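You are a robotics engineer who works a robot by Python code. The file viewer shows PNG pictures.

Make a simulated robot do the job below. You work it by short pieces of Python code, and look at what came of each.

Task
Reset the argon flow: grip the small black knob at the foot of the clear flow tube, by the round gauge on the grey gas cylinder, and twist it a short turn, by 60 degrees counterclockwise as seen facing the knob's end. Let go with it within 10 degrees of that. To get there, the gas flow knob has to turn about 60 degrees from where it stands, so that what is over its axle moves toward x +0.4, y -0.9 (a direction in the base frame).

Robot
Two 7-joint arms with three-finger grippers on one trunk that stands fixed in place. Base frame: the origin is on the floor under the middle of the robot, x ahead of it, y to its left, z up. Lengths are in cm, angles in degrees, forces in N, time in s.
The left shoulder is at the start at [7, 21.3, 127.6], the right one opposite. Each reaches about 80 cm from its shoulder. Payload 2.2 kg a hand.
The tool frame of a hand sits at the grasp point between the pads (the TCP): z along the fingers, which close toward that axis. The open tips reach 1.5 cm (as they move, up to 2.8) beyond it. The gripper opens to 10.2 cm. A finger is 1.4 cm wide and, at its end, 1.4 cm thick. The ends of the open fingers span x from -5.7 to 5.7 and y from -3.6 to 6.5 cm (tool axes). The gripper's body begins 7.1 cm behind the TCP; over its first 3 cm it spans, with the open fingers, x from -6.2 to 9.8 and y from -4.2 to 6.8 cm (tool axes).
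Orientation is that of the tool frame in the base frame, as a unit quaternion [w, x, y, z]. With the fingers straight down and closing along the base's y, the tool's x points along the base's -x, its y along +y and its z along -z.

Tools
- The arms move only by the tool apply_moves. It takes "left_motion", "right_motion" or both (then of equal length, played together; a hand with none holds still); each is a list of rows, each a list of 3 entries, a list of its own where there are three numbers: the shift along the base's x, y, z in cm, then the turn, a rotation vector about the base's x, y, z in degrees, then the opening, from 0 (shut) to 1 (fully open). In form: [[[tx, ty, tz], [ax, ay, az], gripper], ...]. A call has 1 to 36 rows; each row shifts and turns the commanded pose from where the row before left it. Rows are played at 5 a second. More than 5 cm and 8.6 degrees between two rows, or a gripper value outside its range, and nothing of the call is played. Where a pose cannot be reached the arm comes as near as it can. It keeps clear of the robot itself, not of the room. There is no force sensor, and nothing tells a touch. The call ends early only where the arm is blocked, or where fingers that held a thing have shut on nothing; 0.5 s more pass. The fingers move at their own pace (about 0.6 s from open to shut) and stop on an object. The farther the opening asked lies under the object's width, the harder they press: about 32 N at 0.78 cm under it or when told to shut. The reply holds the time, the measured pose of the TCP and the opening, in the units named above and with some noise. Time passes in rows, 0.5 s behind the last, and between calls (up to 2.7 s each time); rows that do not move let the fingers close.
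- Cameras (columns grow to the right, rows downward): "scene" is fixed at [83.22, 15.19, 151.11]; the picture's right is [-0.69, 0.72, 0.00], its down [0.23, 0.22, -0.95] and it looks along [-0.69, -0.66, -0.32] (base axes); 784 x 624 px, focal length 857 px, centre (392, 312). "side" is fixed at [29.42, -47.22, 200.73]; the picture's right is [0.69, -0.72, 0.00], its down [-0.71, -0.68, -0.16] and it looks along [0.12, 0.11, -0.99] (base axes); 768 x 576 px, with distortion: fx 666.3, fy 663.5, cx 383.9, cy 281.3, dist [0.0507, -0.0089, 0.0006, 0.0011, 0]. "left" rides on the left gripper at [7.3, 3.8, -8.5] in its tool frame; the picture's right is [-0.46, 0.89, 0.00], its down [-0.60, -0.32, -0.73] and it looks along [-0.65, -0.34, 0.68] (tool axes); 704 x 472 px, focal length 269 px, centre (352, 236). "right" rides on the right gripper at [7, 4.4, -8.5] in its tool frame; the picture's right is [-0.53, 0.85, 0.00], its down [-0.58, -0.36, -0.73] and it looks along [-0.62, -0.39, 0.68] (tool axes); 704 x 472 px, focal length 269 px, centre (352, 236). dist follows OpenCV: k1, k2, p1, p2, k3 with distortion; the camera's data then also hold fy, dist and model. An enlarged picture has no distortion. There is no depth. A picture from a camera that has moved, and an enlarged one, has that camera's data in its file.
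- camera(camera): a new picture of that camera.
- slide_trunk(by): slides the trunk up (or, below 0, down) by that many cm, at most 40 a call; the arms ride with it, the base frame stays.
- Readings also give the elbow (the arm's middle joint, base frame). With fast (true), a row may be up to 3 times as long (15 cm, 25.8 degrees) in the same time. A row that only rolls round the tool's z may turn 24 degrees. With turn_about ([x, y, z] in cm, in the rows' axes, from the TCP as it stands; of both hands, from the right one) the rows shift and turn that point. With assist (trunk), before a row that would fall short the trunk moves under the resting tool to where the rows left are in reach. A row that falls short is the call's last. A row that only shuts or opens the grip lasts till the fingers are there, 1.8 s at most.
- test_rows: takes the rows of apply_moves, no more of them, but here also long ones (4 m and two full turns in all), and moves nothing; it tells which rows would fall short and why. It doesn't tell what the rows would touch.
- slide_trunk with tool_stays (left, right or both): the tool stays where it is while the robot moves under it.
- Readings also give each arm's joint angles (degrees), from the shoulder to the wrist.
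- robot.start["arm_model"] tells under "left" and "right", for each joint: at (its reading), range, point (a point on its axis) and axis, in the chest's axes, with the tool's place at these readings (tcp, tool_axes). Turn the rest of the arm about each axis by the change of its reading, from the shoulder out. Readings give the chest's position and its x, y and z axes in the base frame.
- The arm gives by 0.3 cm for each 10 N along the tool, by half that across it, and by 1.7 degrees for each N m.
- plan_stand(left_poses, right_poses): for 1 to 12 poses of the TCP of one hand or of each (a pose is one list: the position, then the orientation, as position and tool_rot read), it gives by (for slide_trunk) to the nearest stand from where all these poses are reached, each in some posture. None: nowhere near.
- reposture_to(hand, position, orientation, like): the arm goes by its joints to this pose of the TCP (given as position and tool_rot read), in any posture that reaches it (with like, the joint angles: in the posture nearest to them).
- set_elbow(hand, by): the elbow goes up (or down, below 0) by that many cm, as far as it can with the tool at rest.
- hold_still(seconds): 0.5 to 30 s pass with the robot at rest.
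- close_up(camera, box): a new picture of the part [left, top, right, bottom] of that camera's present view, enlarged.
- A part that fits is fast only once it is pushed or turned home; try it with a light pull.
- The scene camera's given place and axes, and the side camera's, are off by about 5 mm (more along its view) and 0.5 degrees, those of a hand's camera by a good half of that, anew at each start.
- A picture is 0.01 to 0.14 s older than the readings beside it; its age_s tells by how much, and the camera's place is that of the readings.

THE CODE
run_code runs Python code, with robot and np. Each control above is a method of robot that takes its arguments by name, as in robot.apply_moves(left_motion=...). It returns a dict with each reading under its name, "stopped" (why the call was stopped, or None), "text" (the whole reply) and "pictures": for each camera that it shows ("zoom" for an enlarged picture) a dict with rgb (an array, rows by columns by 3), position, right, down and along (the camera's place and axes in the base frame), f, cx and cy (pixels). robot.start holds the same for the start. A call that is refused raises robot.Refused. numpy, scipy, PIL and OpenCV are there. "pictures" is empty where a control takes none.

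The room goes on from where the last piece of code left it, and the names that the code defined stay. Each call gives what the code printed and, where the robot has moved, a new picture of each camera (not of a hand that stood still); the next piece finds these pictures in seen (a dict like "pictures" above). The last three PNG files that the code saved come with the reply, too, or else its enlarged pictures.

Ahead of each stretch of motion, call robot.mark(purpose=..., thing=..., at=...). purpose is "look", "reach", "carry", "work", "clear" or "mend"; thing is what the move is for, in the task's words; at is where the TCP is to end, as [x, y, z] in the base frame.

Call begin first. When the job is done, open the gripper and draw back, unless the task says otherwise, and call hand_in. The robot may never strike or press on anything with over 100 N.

Request:
begin()

```text
The code runs in /workdir/runs/start0.
clock: 0.0
left_position: [41.07, -5.04, 128.09]
left_tool_rot: [0.0, 0.001, 1.0, 0.001]
left_opening: 10.03
left_joint angles: [119.3, 4.7, -85.3, 79.5, -62.1, 101.4, -101.1]
left_elbow: [33.34, 20.91, 142.2]
right_position: [29.46, -45.25, 133.38]
right_tool_rot: [0.0, 0.0, 1.0, -0.002]
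right_opening: 9.94
right_joint angles: [114.5, -5.6, 60.1, 97.8, 58.3, 115.2, 73.8]
right_elbow: [34.05, -20.86, 141.38]
trunk travel left (down, up): [-81.3, 12.7]
chest position: [-0.13, -0.04, 127.66]
chest axes: [[1.0, -0.0004, 0.0], [0.0004, 1.0, 0.0], [0.0, 0.0, 1.0]]
at 0 s; pictures: scene, right, left, side
```

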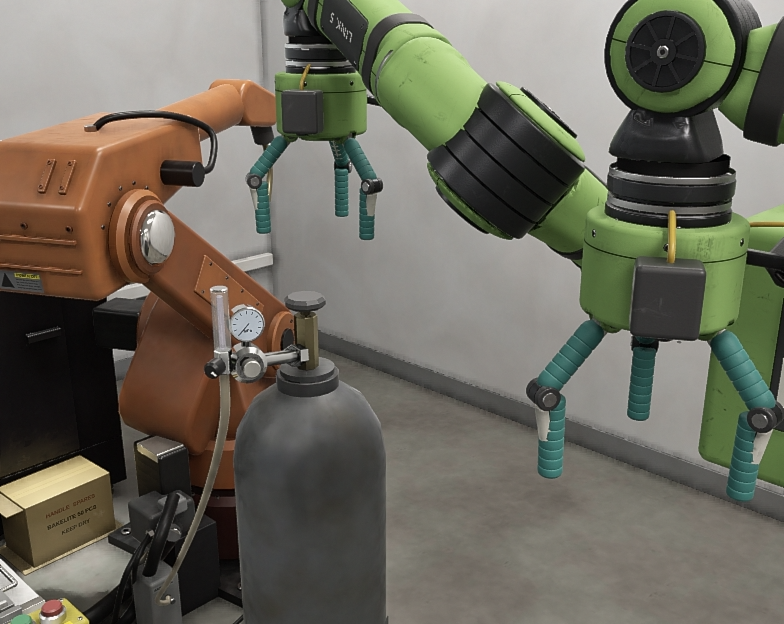

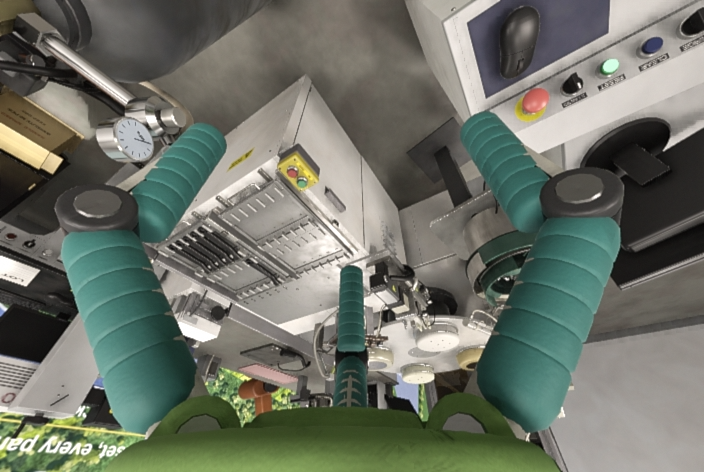

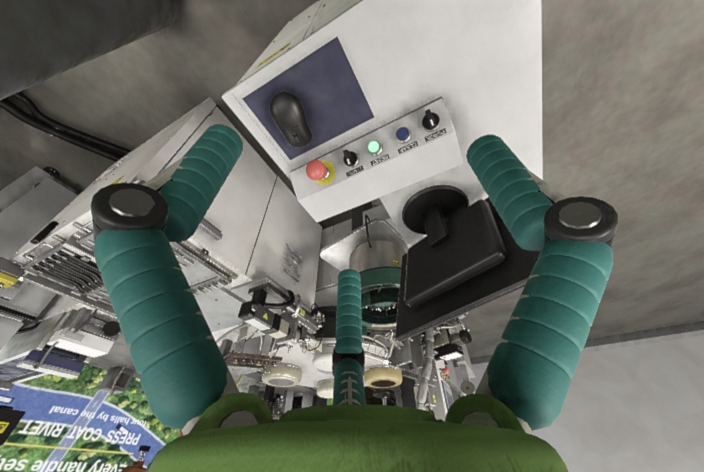

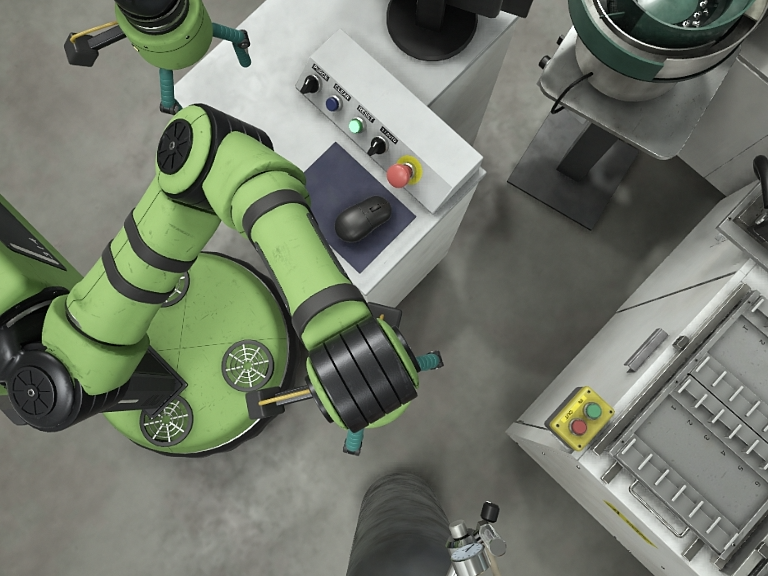

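```python
from PIL import Image
print(robot.start.keys())
print(robot.start['arm_model'])
def save(p,n): Image.fromarray(np.asarray(p['rgb']).astype(np.uint8)).save(n)
z1=robot.close_up(camera='scene',box=[185,275,325,405])['pictures']['zoom']; save(z1,'z1.png')
z2=robot.close_up(camera='side',box=[420,476,548,576])['pictures']['zoom']; save(z2,'z2.png')
z3=robot.close_up(camera='right',box=[70,60,230,180])['pictures']['zoom']; save(z3,'z3.png')
for z in (z1,z2,z3): print({k:(v if k!='rgb' else v.shape) for k,v in z.items()})
```

```text
dict_keys(['stopped', 'text', 'clock', 'left_position', 'left_tool_rot', 'left_opening', 'left_joint angles', 'left_elbow', 'right_position', 'right_tool_rot', 'right_opening', 'right_joint angles', 'right_elbow', 'trunk travel left (down, up)', 'chest position', 'chest axes', 'pictures', 'arm_model'])
{'left': {'at': [119.28, 4.73, -85.32, 79.45, -62.11, 101.41, -101.13], 'range': [[-66.0, 170.0], [-23.0, 147.0], [-147.0, 147.0], [2.0, 144.0], [-164.0, 164.0], [-115.0, 115.0], [-172.0, 172.0]], 'point': [[7.0, 14.62, 0.0], [7.0, 21.33, 0.0], [14.87, 22.07, 4.41], [33.31, 20.96, 15.02], [37.44, 13.15, 18.11], [41.05, -5.05, 21.87], [41.05, -5.06, 16.37]], 'axis': [[0.0, -1.0, 0.0], [-0.4891, 0.0, 0.8722], [-0.8692, -0.0824, -0.4875], [0.4934, -0.0813, -0.866], [-0.1903, 0.9614, -0.1987], [0.9809, 0.1943, 0.0005], [-0.0006, 0.0008, 1.0]], 'slides': [False, False, False, False, False, False, False], 'tcp': [41.06, -5.07, 0.52], 'tool_axes': [[-1.0, -0.0013, -0.0006], [-0.0013, 1.0, -0.0008], [0.0006, -0.0008, -1.0]]}, 'right': {'at': [114.53, -5.6, 60.14, 97.83, 58.3, 115.16, 73.82], 'range': [[-66.0, 170.0], [-23.0, 147.0], [-147.0, 147.0], [2.0, 144.0], [-164.0, 164.0], [-115.0, 115.0], [-172.0, 172.0]], 'point': [[7.0, -14.62, 0.0], [7.0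, -21.33, 0.0], [15.19, -20.45, 3.74], [33.94, -20.86, 13.86], [34.22, -28.66, 19.03], [29.46, -45.1, 27.12], [29.46, -45.11, 21.62]], 'axis': [[0.0, -1.0, 0.0], [0.4151, 0.0, -0.9098], [0.9054, 0.0977, 0.4131], [0.4042, -0.4954, -0.7688], [-0.2517, -0.8684, 0.4273], [0.9606, -0.278, 0.0007], [0.0001, -0.0024, -1.0]], 'slides': [False, False, False, False, False, False, False], 'tcp': [29.46, -45.15, 5.77], 'tool_axes': [[-1.0, -0.0007, -0.0001], [-0.0007, 1.0, -0.0024], [0.0001, -0.0024, -1.0]]}}
{'position': array([ 83.22,  15.19, 151.11]), 'right': array([-0.6913,  0.7226,  0.    ]), 'down': array([ 0.2285,  0.2186, -0.9487]), 'along': array([-0.6855, -0.6558, -0.3162]), 'f': 4114.6, 'cx': 1049.6, 'cy': 177.6, 'age_s': 0.095, 'rgb': (624, 784, 3)}
{'position': array([ 29.42, -47.22, 200.73]), 'right': array([ 0.6912, -0.7227,  0.    ]), 'down': array([-0.7132, -0.6821, -0.1618]), 'along': array([ 0.1169,  0.1118, -0.9868]), 'f': 3877.3, 'cx': -192.8, 'cy': -1128.3, 'age_s': 0.093, 'rgb': (576, 768, 3)}
{'position': array([ 22.44, -40.7 , 141.87]), 'right': array([ 0.5333,  0.846 , -0.0015]), 'down': array([ 0.5767, -0.3623,  0.7322]), 'along': array([ 0.6188, -0.3914, -0.681 ]), 'f': 1059.1, 'cx': 1146.5, 'cy': 692.3, 'age_s': 0.088, 'rgb': (472, 704, 3)}
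at 0 s; pictures: z1.png, z2.png, z3.png
```

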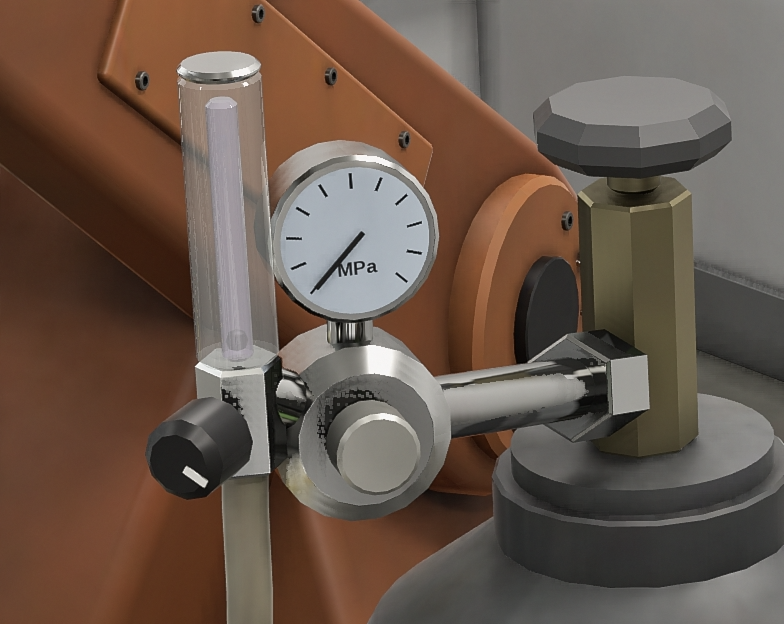

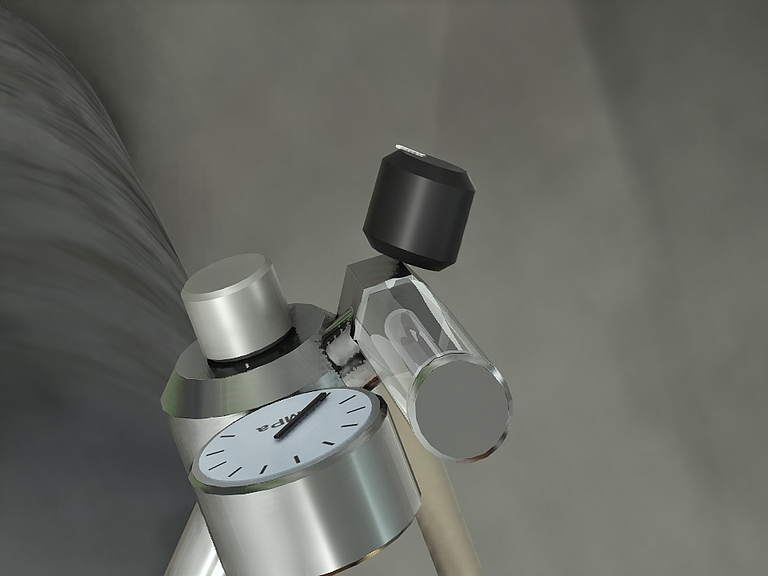

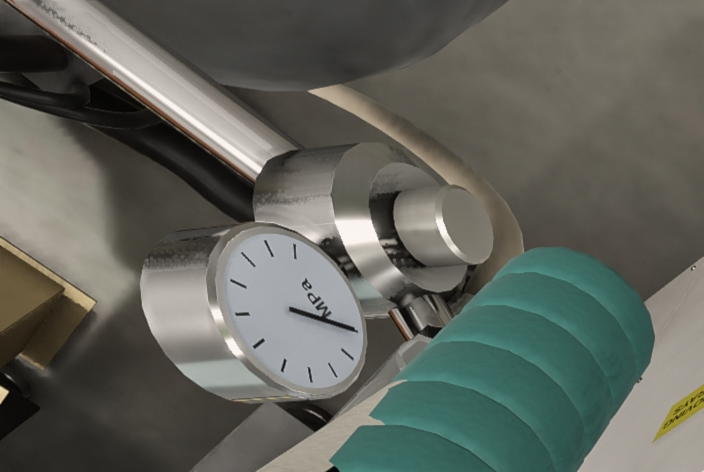

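```python
def ray(p,u,v):
    d=np.array(p['along'])+np.array(p['right'])*(u-p['cx'])/p['f']+np.array(p['down'])*(v-p['cy'])/p.get('fy',p['f'])
    return np.array(p['position'],float), d/np.linalg.norm(d)
def tri(*rs):
    A=np.zeros((3,3));b=np.zeros(3)
    for o,d in rs:
        M=np.eye(3)-np.outer(d,d);A+=M;b+=M@o
    x=np.linalg.solve(A,b)
    return x,[round(float(np.linalg.norm(np.cross(x-o,d))),2) for o,d in rs]
def proj(p,X):
    d=np.array(X)-np.array(p['position'])
    z=d@np.array(p['along'])
    return np.array([p['cx']+p['f']*(d@np.array(p['right']))/z,p['cy']+p.get('fy',p['f'])*(d@np.array(p['down']))/z]).T
print('mark',tri(ray(z1,195,477),ray(z2,410,151)))
print('knob face',tri(ray(z1,178,466),ray(z2,431,160)))
print('tube top',tri(ray(z1,219,64),ray(z2,462,410)))
print('gauge',tri(ray(z1,361,235),ray(z2,278,436),ray(z3,291,310)))
print('gauge 12',tri(ray(z1,361,235),ray(z2,278,436)))
print('gauge 13',tri(ray(z1,361,235),ray(z3,291,310)))
print('gauge 23',tri(ray(z2,278,436),ray(z3,291,310)))
print('reg cap',tri(ray(z1,380,455),ray(z2,226,273),ray(z3,467,224)))
k1=robot.close_up(camera='scene',box=[195,345,255,393])['pictures']['zoom']; save(k1,'k1.png')
k2=robot.close_up(camera='side',box=[460,490,524,538])['pictures']['zoom']; save(k2,'k2.png')
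```

```text
mark (array([ 28.58177508, -66.74183882, 111.10189707]), [0.13, 0.13])
knob face (array([ 28.77155723, -67.16160317, 111.3373455 ]), [0.14, 0.14])
tube top (array([ 25.77493041, -68.60907006, 120.98086968]), [0.12, 0.12])
gauge (array([ 22.2241062 , -67.56922985, 115.50119286]), [0.42, 0.15, 0.5])
gauge 12 (array([ 22.4908334 , -67.55142236, 115.84213449]), [0.11, 0.11])
gauge 13 (array([ 22.09116806, -67.69610916, 115.42407962]), [0.45, 0.45])
gauge 23 (array([ 22.08897124, -67.76631522, 114.75940202]), [0.23, 0.23])
reg cap (array([ 23.49631076, -65.57712151, 110.26126004]), [0.4, 0.2, 0.54])
at 0 s; pictures: k1.png, k2.png
```

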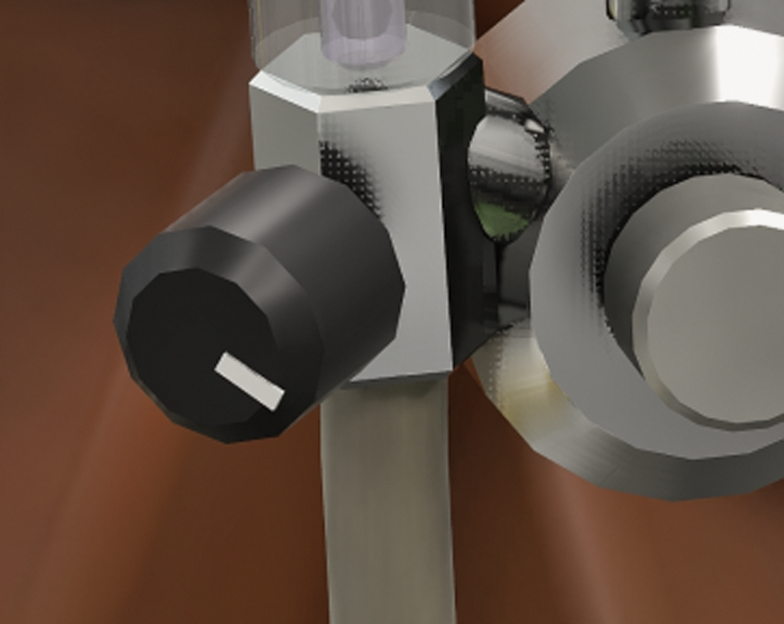

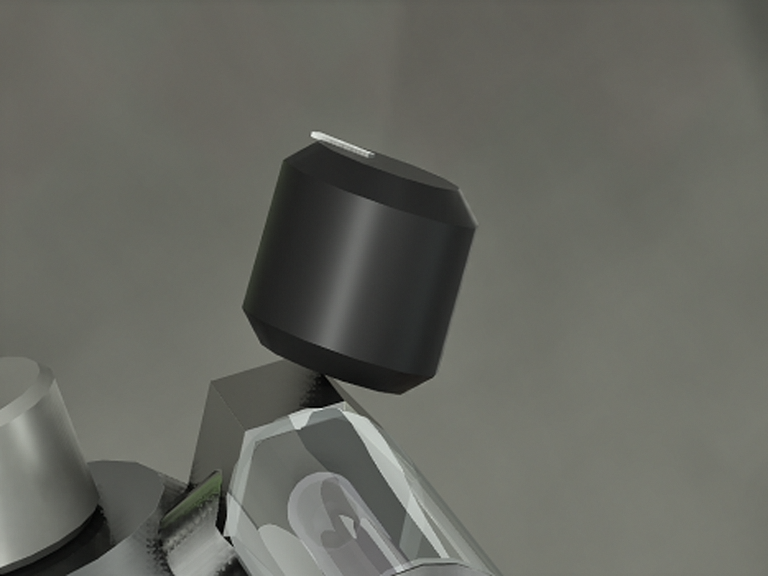

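```python
from scipy.spatial.transform import Rotation as R
def atz(r,z): o,d=r; return o+d*(z-o[2])/d[2]
F,e=tri(ray(k1,219,334),ray(k2,380.5,193)); print(F,e)
B,e=tri(ray(k1,302,273),ray(k2,340,340.5)); print(B,e)
a=atz(ray(k2,380.5,193),111.3)-atz(ray(k2,340,340.5),111.3); print(a,np.degrees(np.arctan2(a[1],a[0])))
w=atz(ray(k2,284,160),111.3)-atz(ray(k2,477,226),111.3); print(w,np.linalg.norm(w),np.degrees(np.arctan2(w[1],w[0]))-90)
print('face',tri(ray(k1,200,347),ray(k2,387,164)))
print('mark in',tri(ray(k1,220,361),ray(k2,373,154)),'out',tri(ray(k1,281,402),ray(k2,312,134)))
S=robot.start['pictures']
print({k:{kk:vv for kk,vv in v.items() if kk!='rgb'} for k,v in S.items()})
```

```text
[ 28.5002831  -67.31285893 111.3967853 ] [0.12, 0.12]
[ 27.08068136 -68.00910556 111.40157414] [0.11, 0.11]
[1.41475724e+00 7.02409642e-01 1.42108547e-14] 26.403835545922515
[-0.92279582  1.94382353  0.        ] 2.151743957627098 25.395202363093432
face (array([ 28.78402463, -67.17708369, 111.38784626]), [0.14, 0.14])
mark in (array([ 28.72995907, -67.00373954, 111.28214958]), [0.11, 0.11]) out (array([ 28.43511437, -66.47529946, 110.93292505]), [0.12, 0.12])
{'scene': {'position': array([ 83.22,  15.19, 151.11]), 'right': array([-0.6913,  0.7226,  0.    ]), 'down': array([ 0.2285,  0.2186, -0.9487]), 'along': array([-0.6855, -0.6558, -0.3162]), 'f': 857.2, 'cx': 392.0, 'cy': 312.0, 'age_s': 0.095}, 'right': {'position': array([ 22.44, -40.7 , 141.87]), 'right': array([ 0.5333,  0.846 , -0.0015]), 'down': array([ 0.5767, -0.3623,  0.7322]), 'along': array([ 0.6188, -0.3914, -0.681 ]), 'f': 269.3, 'cx': 352.0, 'cy': 236.0, 'age_s': 0.088}, 'left': {'position': array([ 33.69,  -1.29, 136.71]), 'right': array([4.634e-01, 8.862e-01, 1.000e-04]), 'down': array([ 0.6035, -0.3156,  0.7323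]), 'along': array([ 0.649 , -0.3392, -0.681 ]), 'f': 269.3, 'cx': 352.0, 'cy': 236.0, 'age_s': 0.074}, 'side': {'position': array([ 29.42, -47.22, 200.73]), 'right': array([ 0.6912, -0.7227,  0.    ]), 'down': array([-0.7132, -0.6821, -0.1618]), 'along': array([ 0.1169,  0.1118, -0.9868]), 'f': 666.3, 'cx': 383.9, 'cy': 281.3, 'fy': 663.5, 'dist': array([ 0.0507, -0.0089,  0.0006,  0.0011,  0.    ]), 'model': 'radial', 'age_s': 0.093}}
at 0 s; pictures: none, as the robot has not moved
```

```python
ang=np.radians(25.8)
n=np.array([np.cos(ang),np.sin(ang),0]); rt=np.array([-n[1],n[0],0]); up=np.array([0,0,1.])
face=np.array([28.78,-67.18,111.39])
def q2R(q): return R.from_quat([q[1],q[2],q[3],q[0]])
def R2q(r): x,y,z,w=r.as_quat(); return [float(w),float(x),float(y),float(z)]
p0=np.array(robot.start['right_position']); R0=q2R(robot.start['right_tool_rot'])
Rmin=R.from_rotvec(rt*np.pi/2)*q2R([0,0,1,0])
print(Rmin.as_matrix())
def Rg(roll): return R.from_rotvec(n*np.radians(roll))*Rmin
for roll in (-60,-30,0,30,60,120):
    poses=[list(map(float,face+6*n))+R2q(Rg(roll)),list(map(float,face+1*n))+R2q(Rg(roll)),list(map(float,face+1*n))+R2q(Rg(roll+60))]
    try:
        r=robot.plan_stand(right_poses=poses); print(roll,r['text'])
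    except Exception as ex: print(roll,'ERR',ex)
# surroundings
import cv2
def und(p,u,v):
    K=np.array([[p['f'],0,p['cx']],[0,p['fy'],p['cy']],[0,0,1]])
    return cv2.undistortPoints(np.array([[[u,v]]],float),K,p['dist'],P=K)[0,0]
print('yellow box',tri(ray(S['side'],*und(S['side'],579,427)),ray(S['right'],292,172),ray(S['scene'],53,607)))
print('estop',tri(ray(S['side'],*und(S['side'],399,175)),ray(S['right'],536,99),ray(S['left'],316,169)))
```

```text
[[-1.89426110e-01 -3.91846729e-01 -9.00318771e-01]
 [ 3.91846729e-01  8.10573890e-01 -4.35231099e-01]
 [ 9.00318771e-01 -4.35231099e-01 -1.11022302e-16]]
-60 by: None
-30 by: None
0 by: None
30 by: None
60 by: None
120 by: None
yellow box (array([ 47.94395329, -75.44416591,  83.15917841]), [0.21, 0.82, 0.62])
estop (array([ 58.06106884, -22.53090425,  88.12916028]), [0.75, 0.87, 0.2])
at 0 s; pictures: scene, side
```

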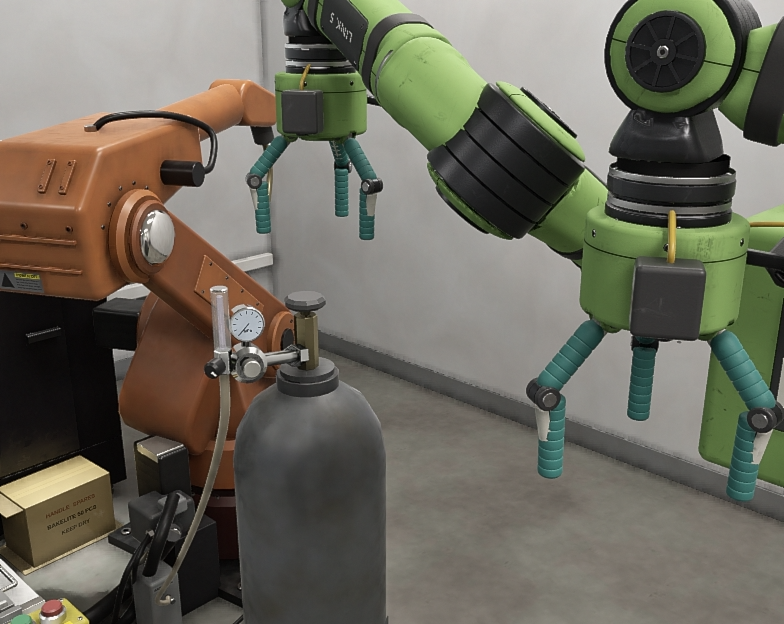

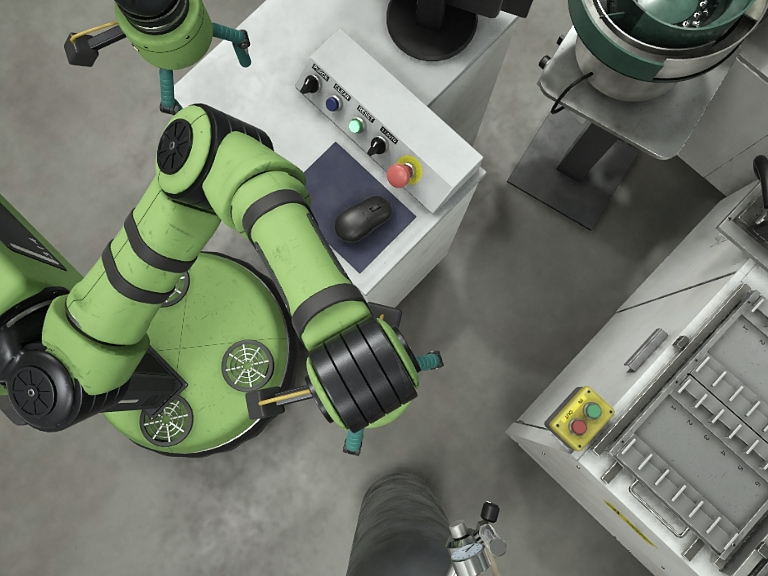

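```python
from scipy.optimize import least_squares
AM=robot.start['arm_model']['right']
q0=np.array(AM['at']); rng=np.array(AM['range']); PT=np.array(AM['point']); AX=np.array(AM['axis']); AX/=np.linalg.norm(AX,axis=1)[:,None]
T0=np.array(AM['tcp']); TA=R.from_matrix(np.array(AM['tool_axes']).T)
ch0=np.array(robot.start['chest position'])
def fk(q,dz=0):
    Rm=np.eye(3); t=np.zeros(3); pts=[]
    for i in range(7):
        pts.append(Rm@PT[i]+t)
        Ri=R.from_rotvec(AX[i]*np.radians(q[i]-q0[i])).as_matrix()
        t=t+Rm@(PT[i]-Ri@PT[i]); Rm=Rm@Ri
    c=ch0+[0,0,dz]
    return Rm@T0+t+c, R.from_matrix(Rm)*TA, np.array(pts)+c
def ik(p,Rt,qs,dz=0,w=0.002,m=1):
    def f(q):
        P,Rr,_=fk(q,dz)
        return np.r_[P-p,np.degrees((Rr*Rt.inv()).as_rotvec())*0.5,w*(q-qs)]
    s=least_squares(f,np.clip(qs,rng[:,0]+m+.01,rng[:,1]-m-.01),bounds=(rng[:,0]+m,rng[:,1]-m))
    return s.x,np.linalg.norm(s.fun[:3]),np.linalg.norm(s.fun[3:6])*2
np.set_printoptions(precision=2,suppress=True,linewidth=160)
for dz in (0,-5,-10,-16,-22,-28):
    for so in (1,4,6):
        q,e1,e2=ik(face+so*n,Rg(0),q0,dz)
        print(dz,so,q,round(e1,2),round(e2,2),fk(q,dz)[2][3])
for so in (1,3,4,5):
  for roll in (-60,0,60):
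    r=robot.plan_stand(right_poses=[list(map(float,face+so*n))+R2q(Rg(roll))]); print(so,roll,r['text'])
```

```text
0 1 [ 60.49  27.63  59.88  27.23  51.53 104.07 121.6 ] 0.0 0.01 [ 29.84 -37.55 116.31]
0 4 [ 66.34  31.47  57.03  11.54  52.85 111.18 128.3 ] 0.45 0.62 [ 29.91 -39.17 119.26]
0 6 [ 67.18  29.79  56.57  11.42  52.65 112.25 128.33] 1.07 1.43 [ 30.52 -38.43 119.42]
-5 1 [ 62.28  24.    58.6   39.58  48.12  99.86 111.78] 0.0 0.0 [ 31.08 -35.87 111.62]
-5 4 [ 66.92  26.67  55.97  26.72  48.67 106.97 116.76] 0.0 0.01 [ 31.32 -37.03 113.98]
-5 6 [ 72.36  30.79  53.82  11.69  49.96 113.44 123.08] 0.26 0.35 [ 30.95 -38.8  116.78]
-10 1 [ 65.92  23.04  56.36  45.31  45.39  97.43 104.76] 0.0 0.0 [ 32.01 -35.37 108.16]
-10 4 [ 69.52  24.35  54.07  35.45  45.41 103.73 108.31] 0.0 0.0 [ 32.31 -35.92 109.95]
-10 6 [ 73.51  26.84  52.25  24.43  46.01 109.43 112.52] 0.01 0.01 [ 32.19 -37.01 111.99]
-16 1 [71.69 23.49 52.95 47.61 42.45 95.81 98.13] 0.0 0.0 [ 32.81 -35.49 104.89]
-16 4 [ 74.99  24.26  50.86  38.51  42.19 102.   101.23] 0.0 0.0 [ 33.02 -35.79 106.52]
-16 6 [ 78.35  25.86  49.25  29.33  42.44 107.23 104.49] 0.0 0.01 [ 32.9  -36.48 108.2 ]
-22 1 [78.97 25.08 48.87 45.7  39.67 95.55 93.07] 0.0 0.0 [ 33.15 -36.11 102.46]
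-22 4 [ 82.47  25.8   46.9   35.98  39.3  102.11  96.27] 0.0 0.0 [ 33.15 -36.38 104.16]
-22 6 [ 86.47  27.64  45.21  25.35  39.49 108.05  99.91] 0.01 0.01 [ 32.72 -37.17 106.09]
-28 1 [88.29 27.69 44.12 38.83 36.88 97.16 89.78] 0.0 0.0 [ 32.7  -37.15 100.95]
-28 4 [ 93.39  29.3   41.9   25.32  36.55 105.36  94.13] 0.01 0.01 [ 32.07 -37.8  103.29]
-28 6 [ 98.92  31.7   39.99  11.6   36.82 112.37  98.73] 0.33 0.43 [ 30.93 -38.79 105.66]
1 -60 by: None
1 0 by: None
1 60 by: None
3 -60 by: None
3 0 by: None
3 60 by: None
4 -60 by: None
4 0 by: None
4 60 by: None
5 -60 by: None
5 0 by: None
5 60 by: None
at 0 s; pictures: scene, side
```

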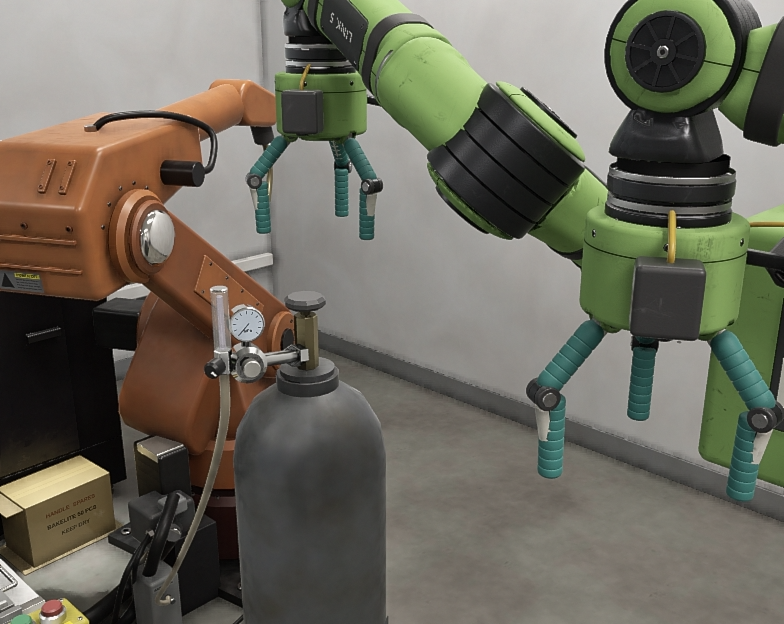

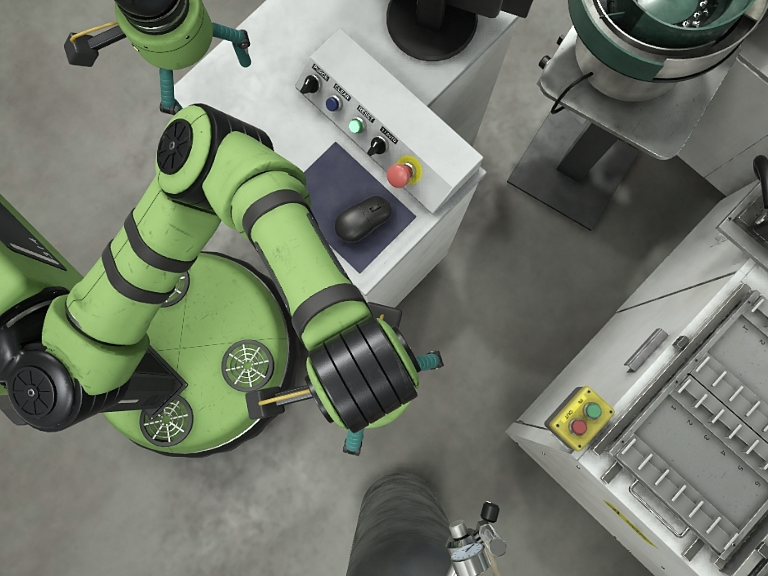

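```python
def row(pa,Ra,pb,Rb,g): return [[float(x) for x in (pb-pa)],[float(x) for x in np.degrees((Rb*Ra.inv()).as_rotvec())],float(g)]
for roll in (-30,0,30):
    rows=[row(p0,R0,face+1*n,Rg(roll),0.6),row(face,Rg(roll),face,Rg(roll+60),0.6)]
    r=robot.test_rows(right_motion=rows); print(roll,r['text'],'\n')
r=robot.plan_stand(right_poses=[list(map(float,p0))+R2q(R0)]); print(r)
```

```text
-30 every row is in reach 

0 every row is in reach 

30 every row is in reach 

{'stopped': None, 'text': 'by: 0.0', 'by': 0.0, 'pictures': {}}
at 0 s; pictures: scene, side
```

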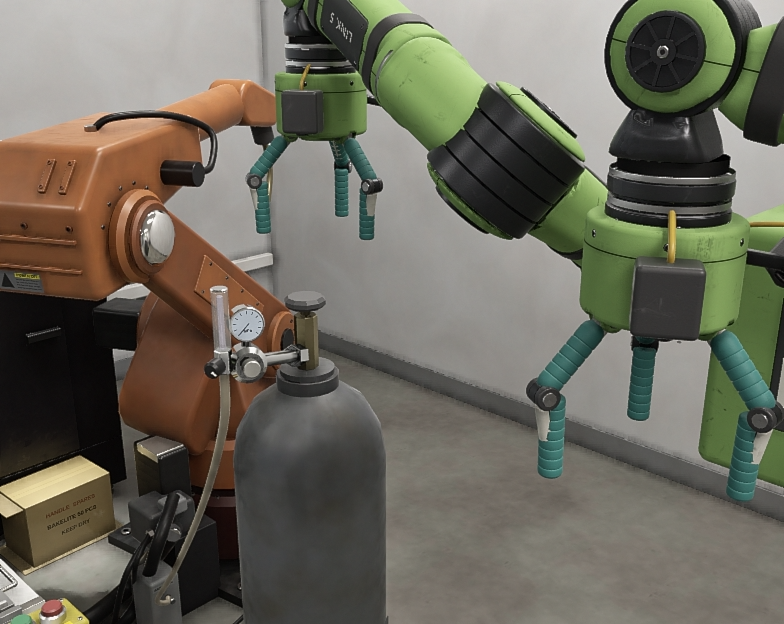

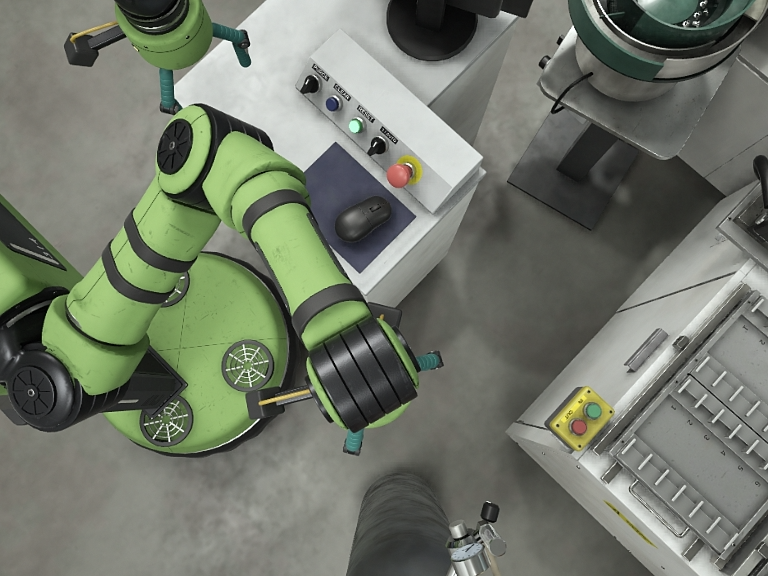

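```python
def ease(N,a=0.25):
    t=(np.arange(N)+0.5)/N
    v=np.minimum(1,np.minimum(t,1-t)/a); v=np.sin(v*np.pi/2)
    return np.r_[0,np.cumsum(v)/v.sum()]
def path(pa,Ra,pb,Rb,ga,gb,N,a=0.25,bulge=np.zeros(3)):
    s=ease(N,a); rv=(Rb*Ra.inv()).as_rotvec()
    P=[pa+(pb-pa)*x+bulge*4*x*(1-x) for x in s]; Q=[R.from_rotvec(rv*x)*Ra for x in s]
    return [row(P[i],Q[i],P[i+1],Q[i+1],ga+(gb-ga)*min(1,s[i+1]*1.5)) for i in range(N)],P,Q
pre=face+4.5*n
rows,P,Q=path(p0-[0,0,10],R0,pre,Rg(0),1,0.5,15,bulge=1.0*n)
q=q0.copy(); worst=0
for p_,Q_ in zip(P,Q):
    q,e1,e2=ik(p_,Q_,q,-10); worst=max(worst,e1,e2)
print('model worst',worst,q,'max turn',max(np.linalg.norm(r_[1]) for r_ in rows))
assert worst<0.2
robot.mark(purpose='reach',thing='small black knob at the foot of the flow tube',at=[float(x) for x in pre])
r=robot.slide_trunk(by=-10); print(r['text'])
pc=np.array(r['right_position']); Rc=q2R(r['right_tool_rot'])
rows,P,Q=path(pc,Rc,pre,Rg(0),1,0.5,15,bulge=1.0*n)
t=robot.test_rows(right_motion=rows); print(t['text'])
if 'every row is in reach' in t['text']:
    r=robot.apply_moves(right_motion=rows); print(r['text'])
print(pre,R2q(Rg(0)))
```

```text
model worst 0.0005026271722058092 [ 71.54  24.03  57.85  33.22  41.1  103.99 110.23] max turn 7.301565285567633
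clock: 1.9
left_position: [40.91, -5.02, 118.07]
left_tool_rot: [0.001, 0.001, 1.0, 0.0]
left_opening: 10.03
left_joint angles: [119.3, 4.7, -85.3, 79.5, -62.1, 101.4, -101.1]
left_elbow: [33.29, 21.15, 132.78]
right_position: [29.42, -45.16, 123.42]
right_tool_rot: [0.0, 0.0, 1.0, -0.003]
right_opening: 9.94
right_joint angles: [114.6, -5.6, 60.1, 97.8, 58.3, 115.1, 73.9]
right_elbow: [34.18, -20.86, 131.42]
trunk travel left (down, up): [-71.3, 22.7]
chest position: [-0.1, -0.05, 117.58]
chest axes: [[1.0, 0.0, 0.0004], [0.0, 1.0, -0.0001], [-0.0004, 0.0001, 1.0]]
every row is in reach
clock: 5.5
left_position: [41.0, -4.98, 118.09]
left_tool_rot: [0.0, 0.0, 1.0, 0.0]
left_opening: 10.03
left_joint angles: [119.3, 4.8, -85.4, 79.6, -62.1, 101.3, -101.1]
left_elbow: [33.39, 21.18, 132.73]
right_position: [32.74, -65.1, 111.38]
right_tool_rot: [-0.637, 0.002, 0.708, -0.305]
right_opening: 4.91
right_joint angles: [73.2, 23.1, 63.8, 33.5, 35.0, 102.8, 111.8]
right_elbow: [33.04, -35.49, 111.06]
right joints allow a turn about the tool's z of: [60.0, -300.0]
trunk travel left (down, up): [-71.3, 22.7]
chest position: [-0.06, -0.05, 117.55]
chest axes: [[1.0, 0.0, 0.0], [0.0, 1.0, -0.0001], [0.0, 0.0001, 1.0]]
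[ 32.83 -65.22 111.39] [-0.6366215084880321, 0.0, 0.7071067811865476, -0.30775486174944894]
at 5 s; pictures: scene, right, left, side
```

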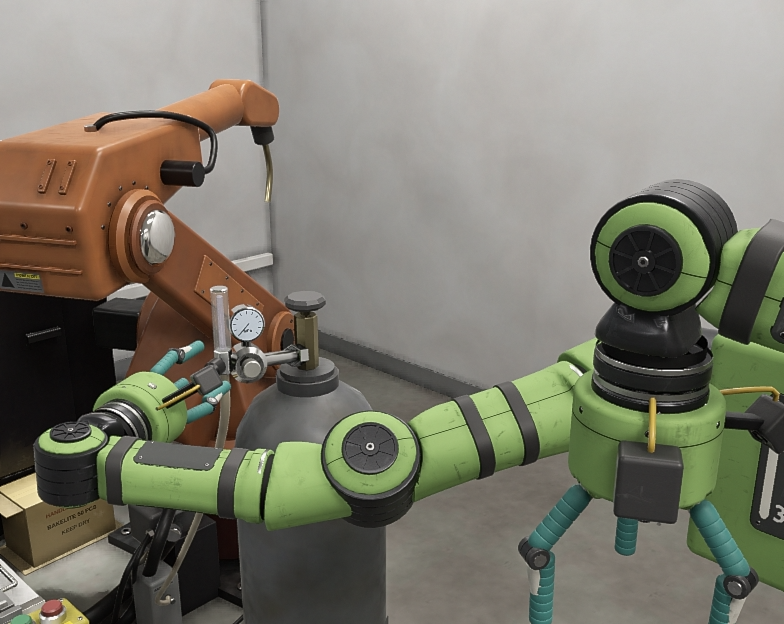

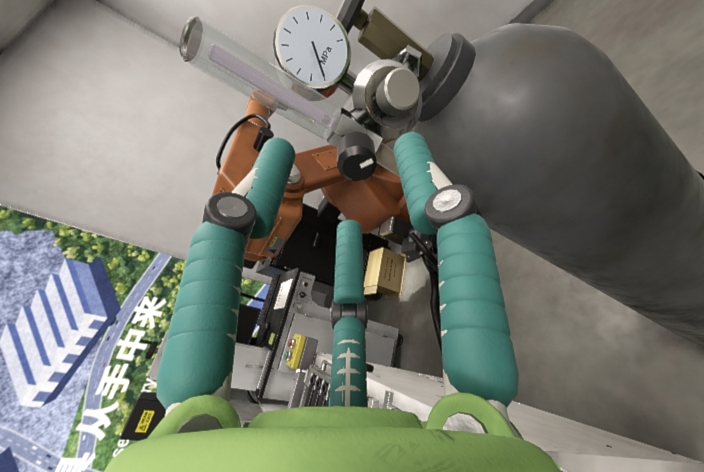

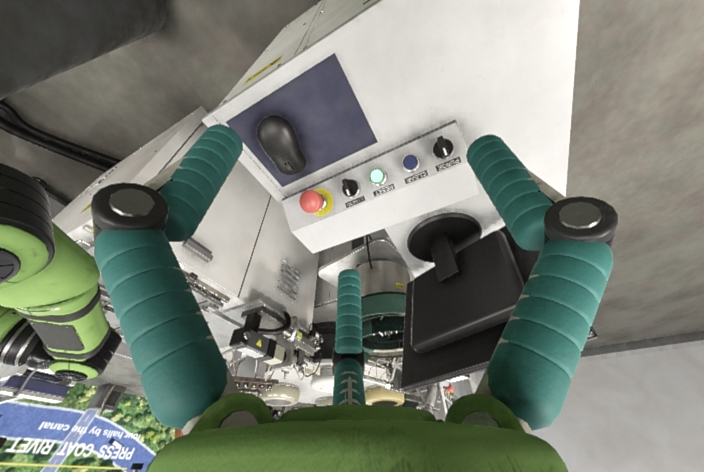

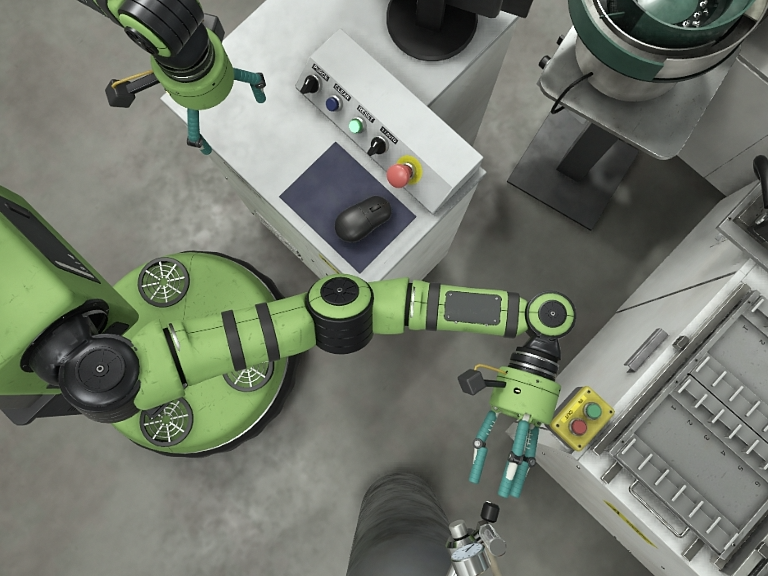

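```python
r1=r
a1=robot.close_up(camera='scene',box=[135,320,265,424])['pictures']['zoom']; save(a1,'a1.png')
a2=robot.close_up(camera='side',box=[430,444,558,540])['pictures']['zoom']; save(a2,'a2.png')
a3=robot.close_up(camera='right',box=[250,105,450,239])['pictures']['zoom']; save(a3,'a3.png')
H1=seen['right']
for a in (a1,a2,a3): print(proj(a,face),proj(a,F),proj(a,B),a['f'],a['position'])
```

```text
[460.54 310.25] [468.23 304.39] [506.07 276.19] 5143.3 [ 83.22  15.19 151.11]
[379.74 357.24] [375.59 371.62] [355.02 445.4 ] 4020.1 [ 29.42 -47.22 200.73]
[354.53 215.89] [354.23 204.96] [353.7  155.28] 947.8 [ 37.53 -55.13 115.77]
at 5 s; pictures: a1.png, a2.png, a3.png
```

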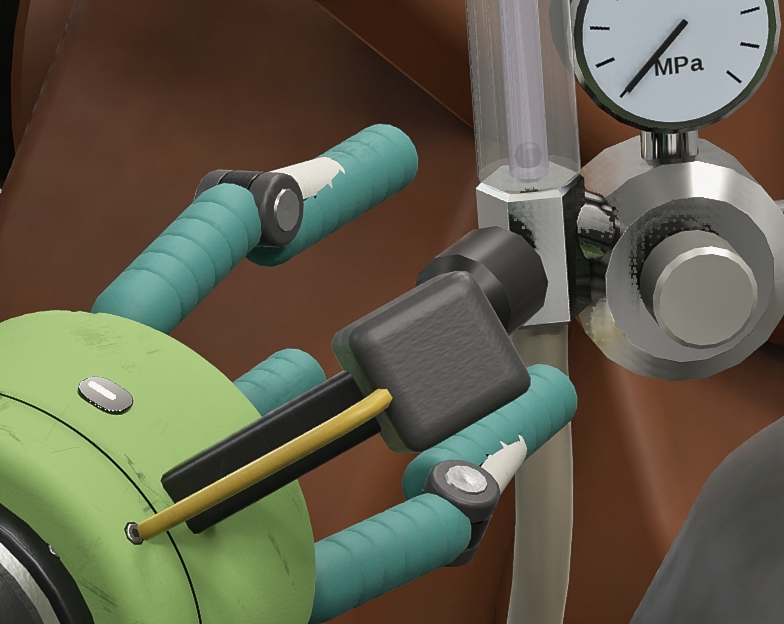

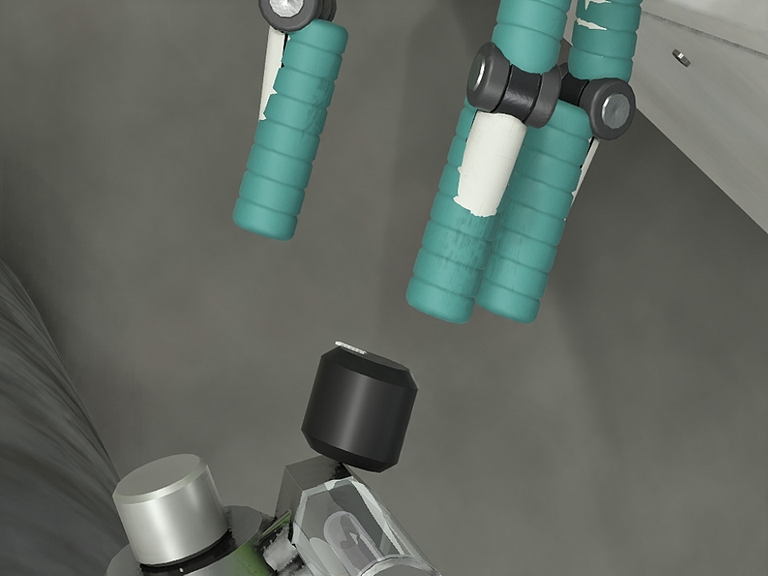

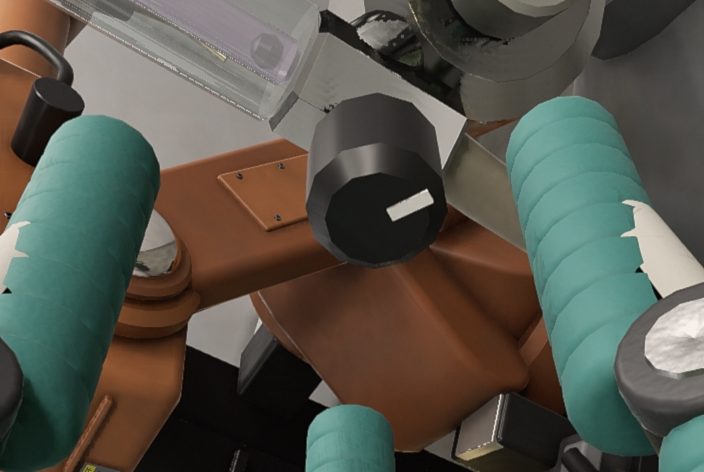

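```python
Bk=np.array([n,rt,up])
tips=[tri(ray(a1,*u),ray(a2,*v)) for u,v in (((386,157),(439,316)),((545,397),(263,233)),((295,380),(507,316)))]
pc=np.array(r1['right_position']); Rc=q2R(r1['right_tool_rot'])
for t_,e in tips: print(t_,e,'tool',Rc.inv().apply(t_-pc),'rel face',Bk@(t_-face))
c=np.mean([t_[0] for t_ in tips],0); print('centroid tool',Rc.inv().apply(c-pc),'rel face (n,rt,up)',Bk@(c-face), 'tcp rel', Bk@(pc-face), 'z', Bk@Rc.apply([0,0,1]))
# hand camera with each of the fixed cameras
for nm,rs in (('side+hand',(ray(k2,387,164),ray(a3,377,218))),('all',(ray(k1,200,347),ray(k2,387,164),ray(a3,377,218)))):
    x,e=tri(*rs); print(nm,x,e,Bk@(x-face))
# fingertips as predicted in the hand camera
for a_ in (90,-30,210):
    for zz in (2.5,2.75):
        X=pc+Rc.apply([3.17*np.cos(np.radians(a_)),3.17*np.sin(np.radians(a_)),zz]); print(a_,zz,proj(a3,X),proj(a2,X),proj(a1,X))
def overlay(a,name,pc,Rc,rad,fc,zz=2.6):
    im=np.ascontiguousarray(a['rgb']).astype(np.uint8).copy(); th=np.linspace(0,2*np.pi,60)
    def pl(X,col): cv2.polylines(im,[np.round(proj(a,X)).astype(np.int32)],False,col,1)
    for a_ in (90,-30,210):
        X=pc+Rc.apply(np.c_[rad*np.cos(np.radians(a_))+.7*np.cos(th),rad*np.sin(np.radians(a_))+.7*np.sin(th),zz+0*th]); pl(X,(255,0,0))
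    for d_,r_ in ((0,.78),(-.31,1.08),(-1.9,1.08)):
        pl(fc+d_*n+r_*(np.outer(np.cos(th),rt)+np.outer(np.sin(th),up)),(255,255,0))
    Image.fromarray(im).save(name)
for a,nm in ((a1,'o1.png'),(a2,'o2.png'),(a3,'o3.png')): overlay(a,nm,pc,Rc,3.17,face)
```

```text
[ 30.36 -66.75 115.23] [0.14, 0.14] tool [ 3.28 -2.1   2.85] rel face [ 1.61 -0.3   3.84]
[ 29.03 -63.87 110.55] [0.11, 0.11] tool [0.43 2.79 2.83] rel face [ 1.66  2.87 -0.84]
[ 31.43 -68.97 110.14] [0.15, 0.15] tool [-2.38 -2.11  2.84] rel face [ 1.61 -2.77 -1.25]
centroid tool [ 0.44 -0.47  2.84] rel face (n,rt,up) [ 1.63 -0.07  0.59] tcp rel [ 4.47  0.15 -0.01] z [-1.    0.01 -0.  ]
side+hand [ 28.65 -67.16 111.03] [0.02, 0.02] [-0.1   0.08 -0.36]
all [ 28.73 -67.19 111.2 ] [0.25, 0.08, 0.19] [-0.05  0.01 -0.19]
90 2.5 [567.9  177.72] [262.4  211.82] [551.04 430.23]
90 2.75 [565.09 167.72] [259.03 223.08] [557.2  425.42]
-30 2.5 [149.3 191.8] [434.27 289.6 ] [397.08 197.91]
-30 2.75 [152.16 181.74] [430.79 301.53] [403.62 193.59]
210 2.5 [368.58 438.28] [499.66 290.79] [309.37 414.27]
210 2.75 [368.5  427.74] [496.4  302.07] [315.96 409.57]
at 5 s; pictures: o1.png, o2.png, o3.png
```

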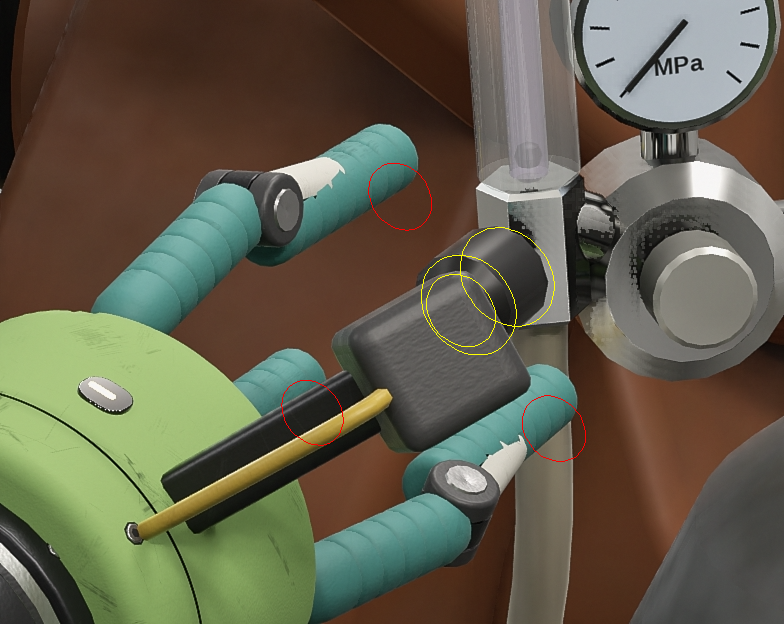

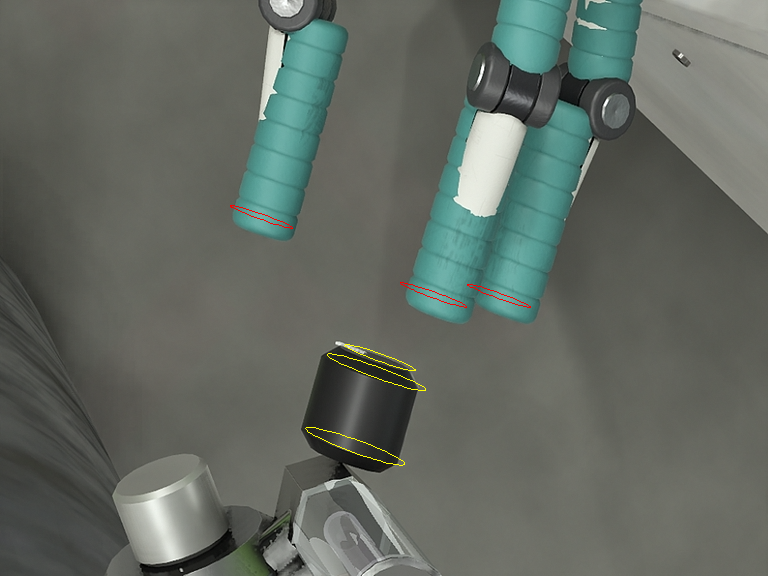

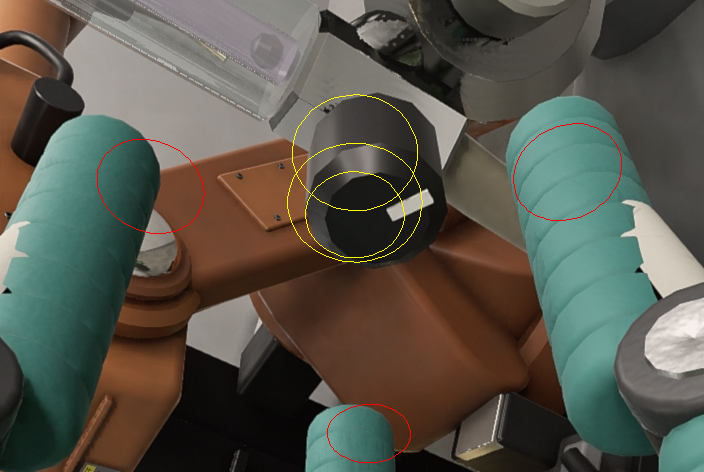

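```python
faceT=face+0.09*n+0.2*rt-0.63*up
grasp=faceT+0.97*n
robot.mark(purpose='reach',thing='small black knob at the foot of the flow tube',at=[float(x) for x in grasp])
d=grasp-pc; dn=(d@n)*n; dl=d-dn
rv=np.degrees((Rg(0)*Rc.inv()).as_rotvec()); print(Bk@d,rv)
fn=[.15,.27,.28,.2,.1]; fl=[.45,.4,.15,0,0]; gs=[.46,.42,.38,.38,.38]
rows=[[[float(x) for x in dn*a+dl*b],[float(x) for x in rv*b*0.5],g] for a,b,g in zip(fn,fl,gs)]
r2=robot.apply_moves(right_motion=rows); print(r2['text']); print(grasp)
b1=robot.close_up(camera='scene',box=[135,320,265,424])['pictures']['zoom']; save(b1,'b1.png')
b2=robot.close_up(camera='side',box=[430,454,558,550])['pictures']['zoom']; save(b2,'b2.png')
b3=robot.close_up(camera='right',box=[250,125,450,259])['pictures']['zoom']; save(b3,'b3.png')
```

```text
[-3.41  0.05 -0.62] [-0.11  0.11  0.38]
clock: 6.9
left_position: [40.99, -4.99, 118.09]
left_tool_rot: [0.0, 0.001, 1.0, 0.001]
left_opening: 10.03
left_joint angles: [119.3, 4.8, -85.4, 79.6, -62.1, 101.3, -101.1]
left_elbow: [33.39, 21.18, 132.73]
right_position: [29.73, -66.64, 110.55]
right_tool_rot: [-0.635, -0.003, 0.708, -0.309]
right_opening: 3.69
right_joint angles: [68.8, 20.8, 65.2, 45.7, 36.5, 94.4, 108.5]
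right_elbow: [33.07, -34.38, 109.0]
right joints allow a turn about the tool's z of: [70.0, -310.0]
trunk travel left (down, up): [-71.3, 22.7]
chest position: [-0.06, -0.06, 117.55]
chest axes: [[1.0, 0.0, 0.0], [0.0, 1.0, 0.0], [0.0, 0.0, 1.0]]
[ 29.65 -66.54 110.76]
at 7 s; pictures: scene, right, side, b1.png, b2.png, b3.png
```

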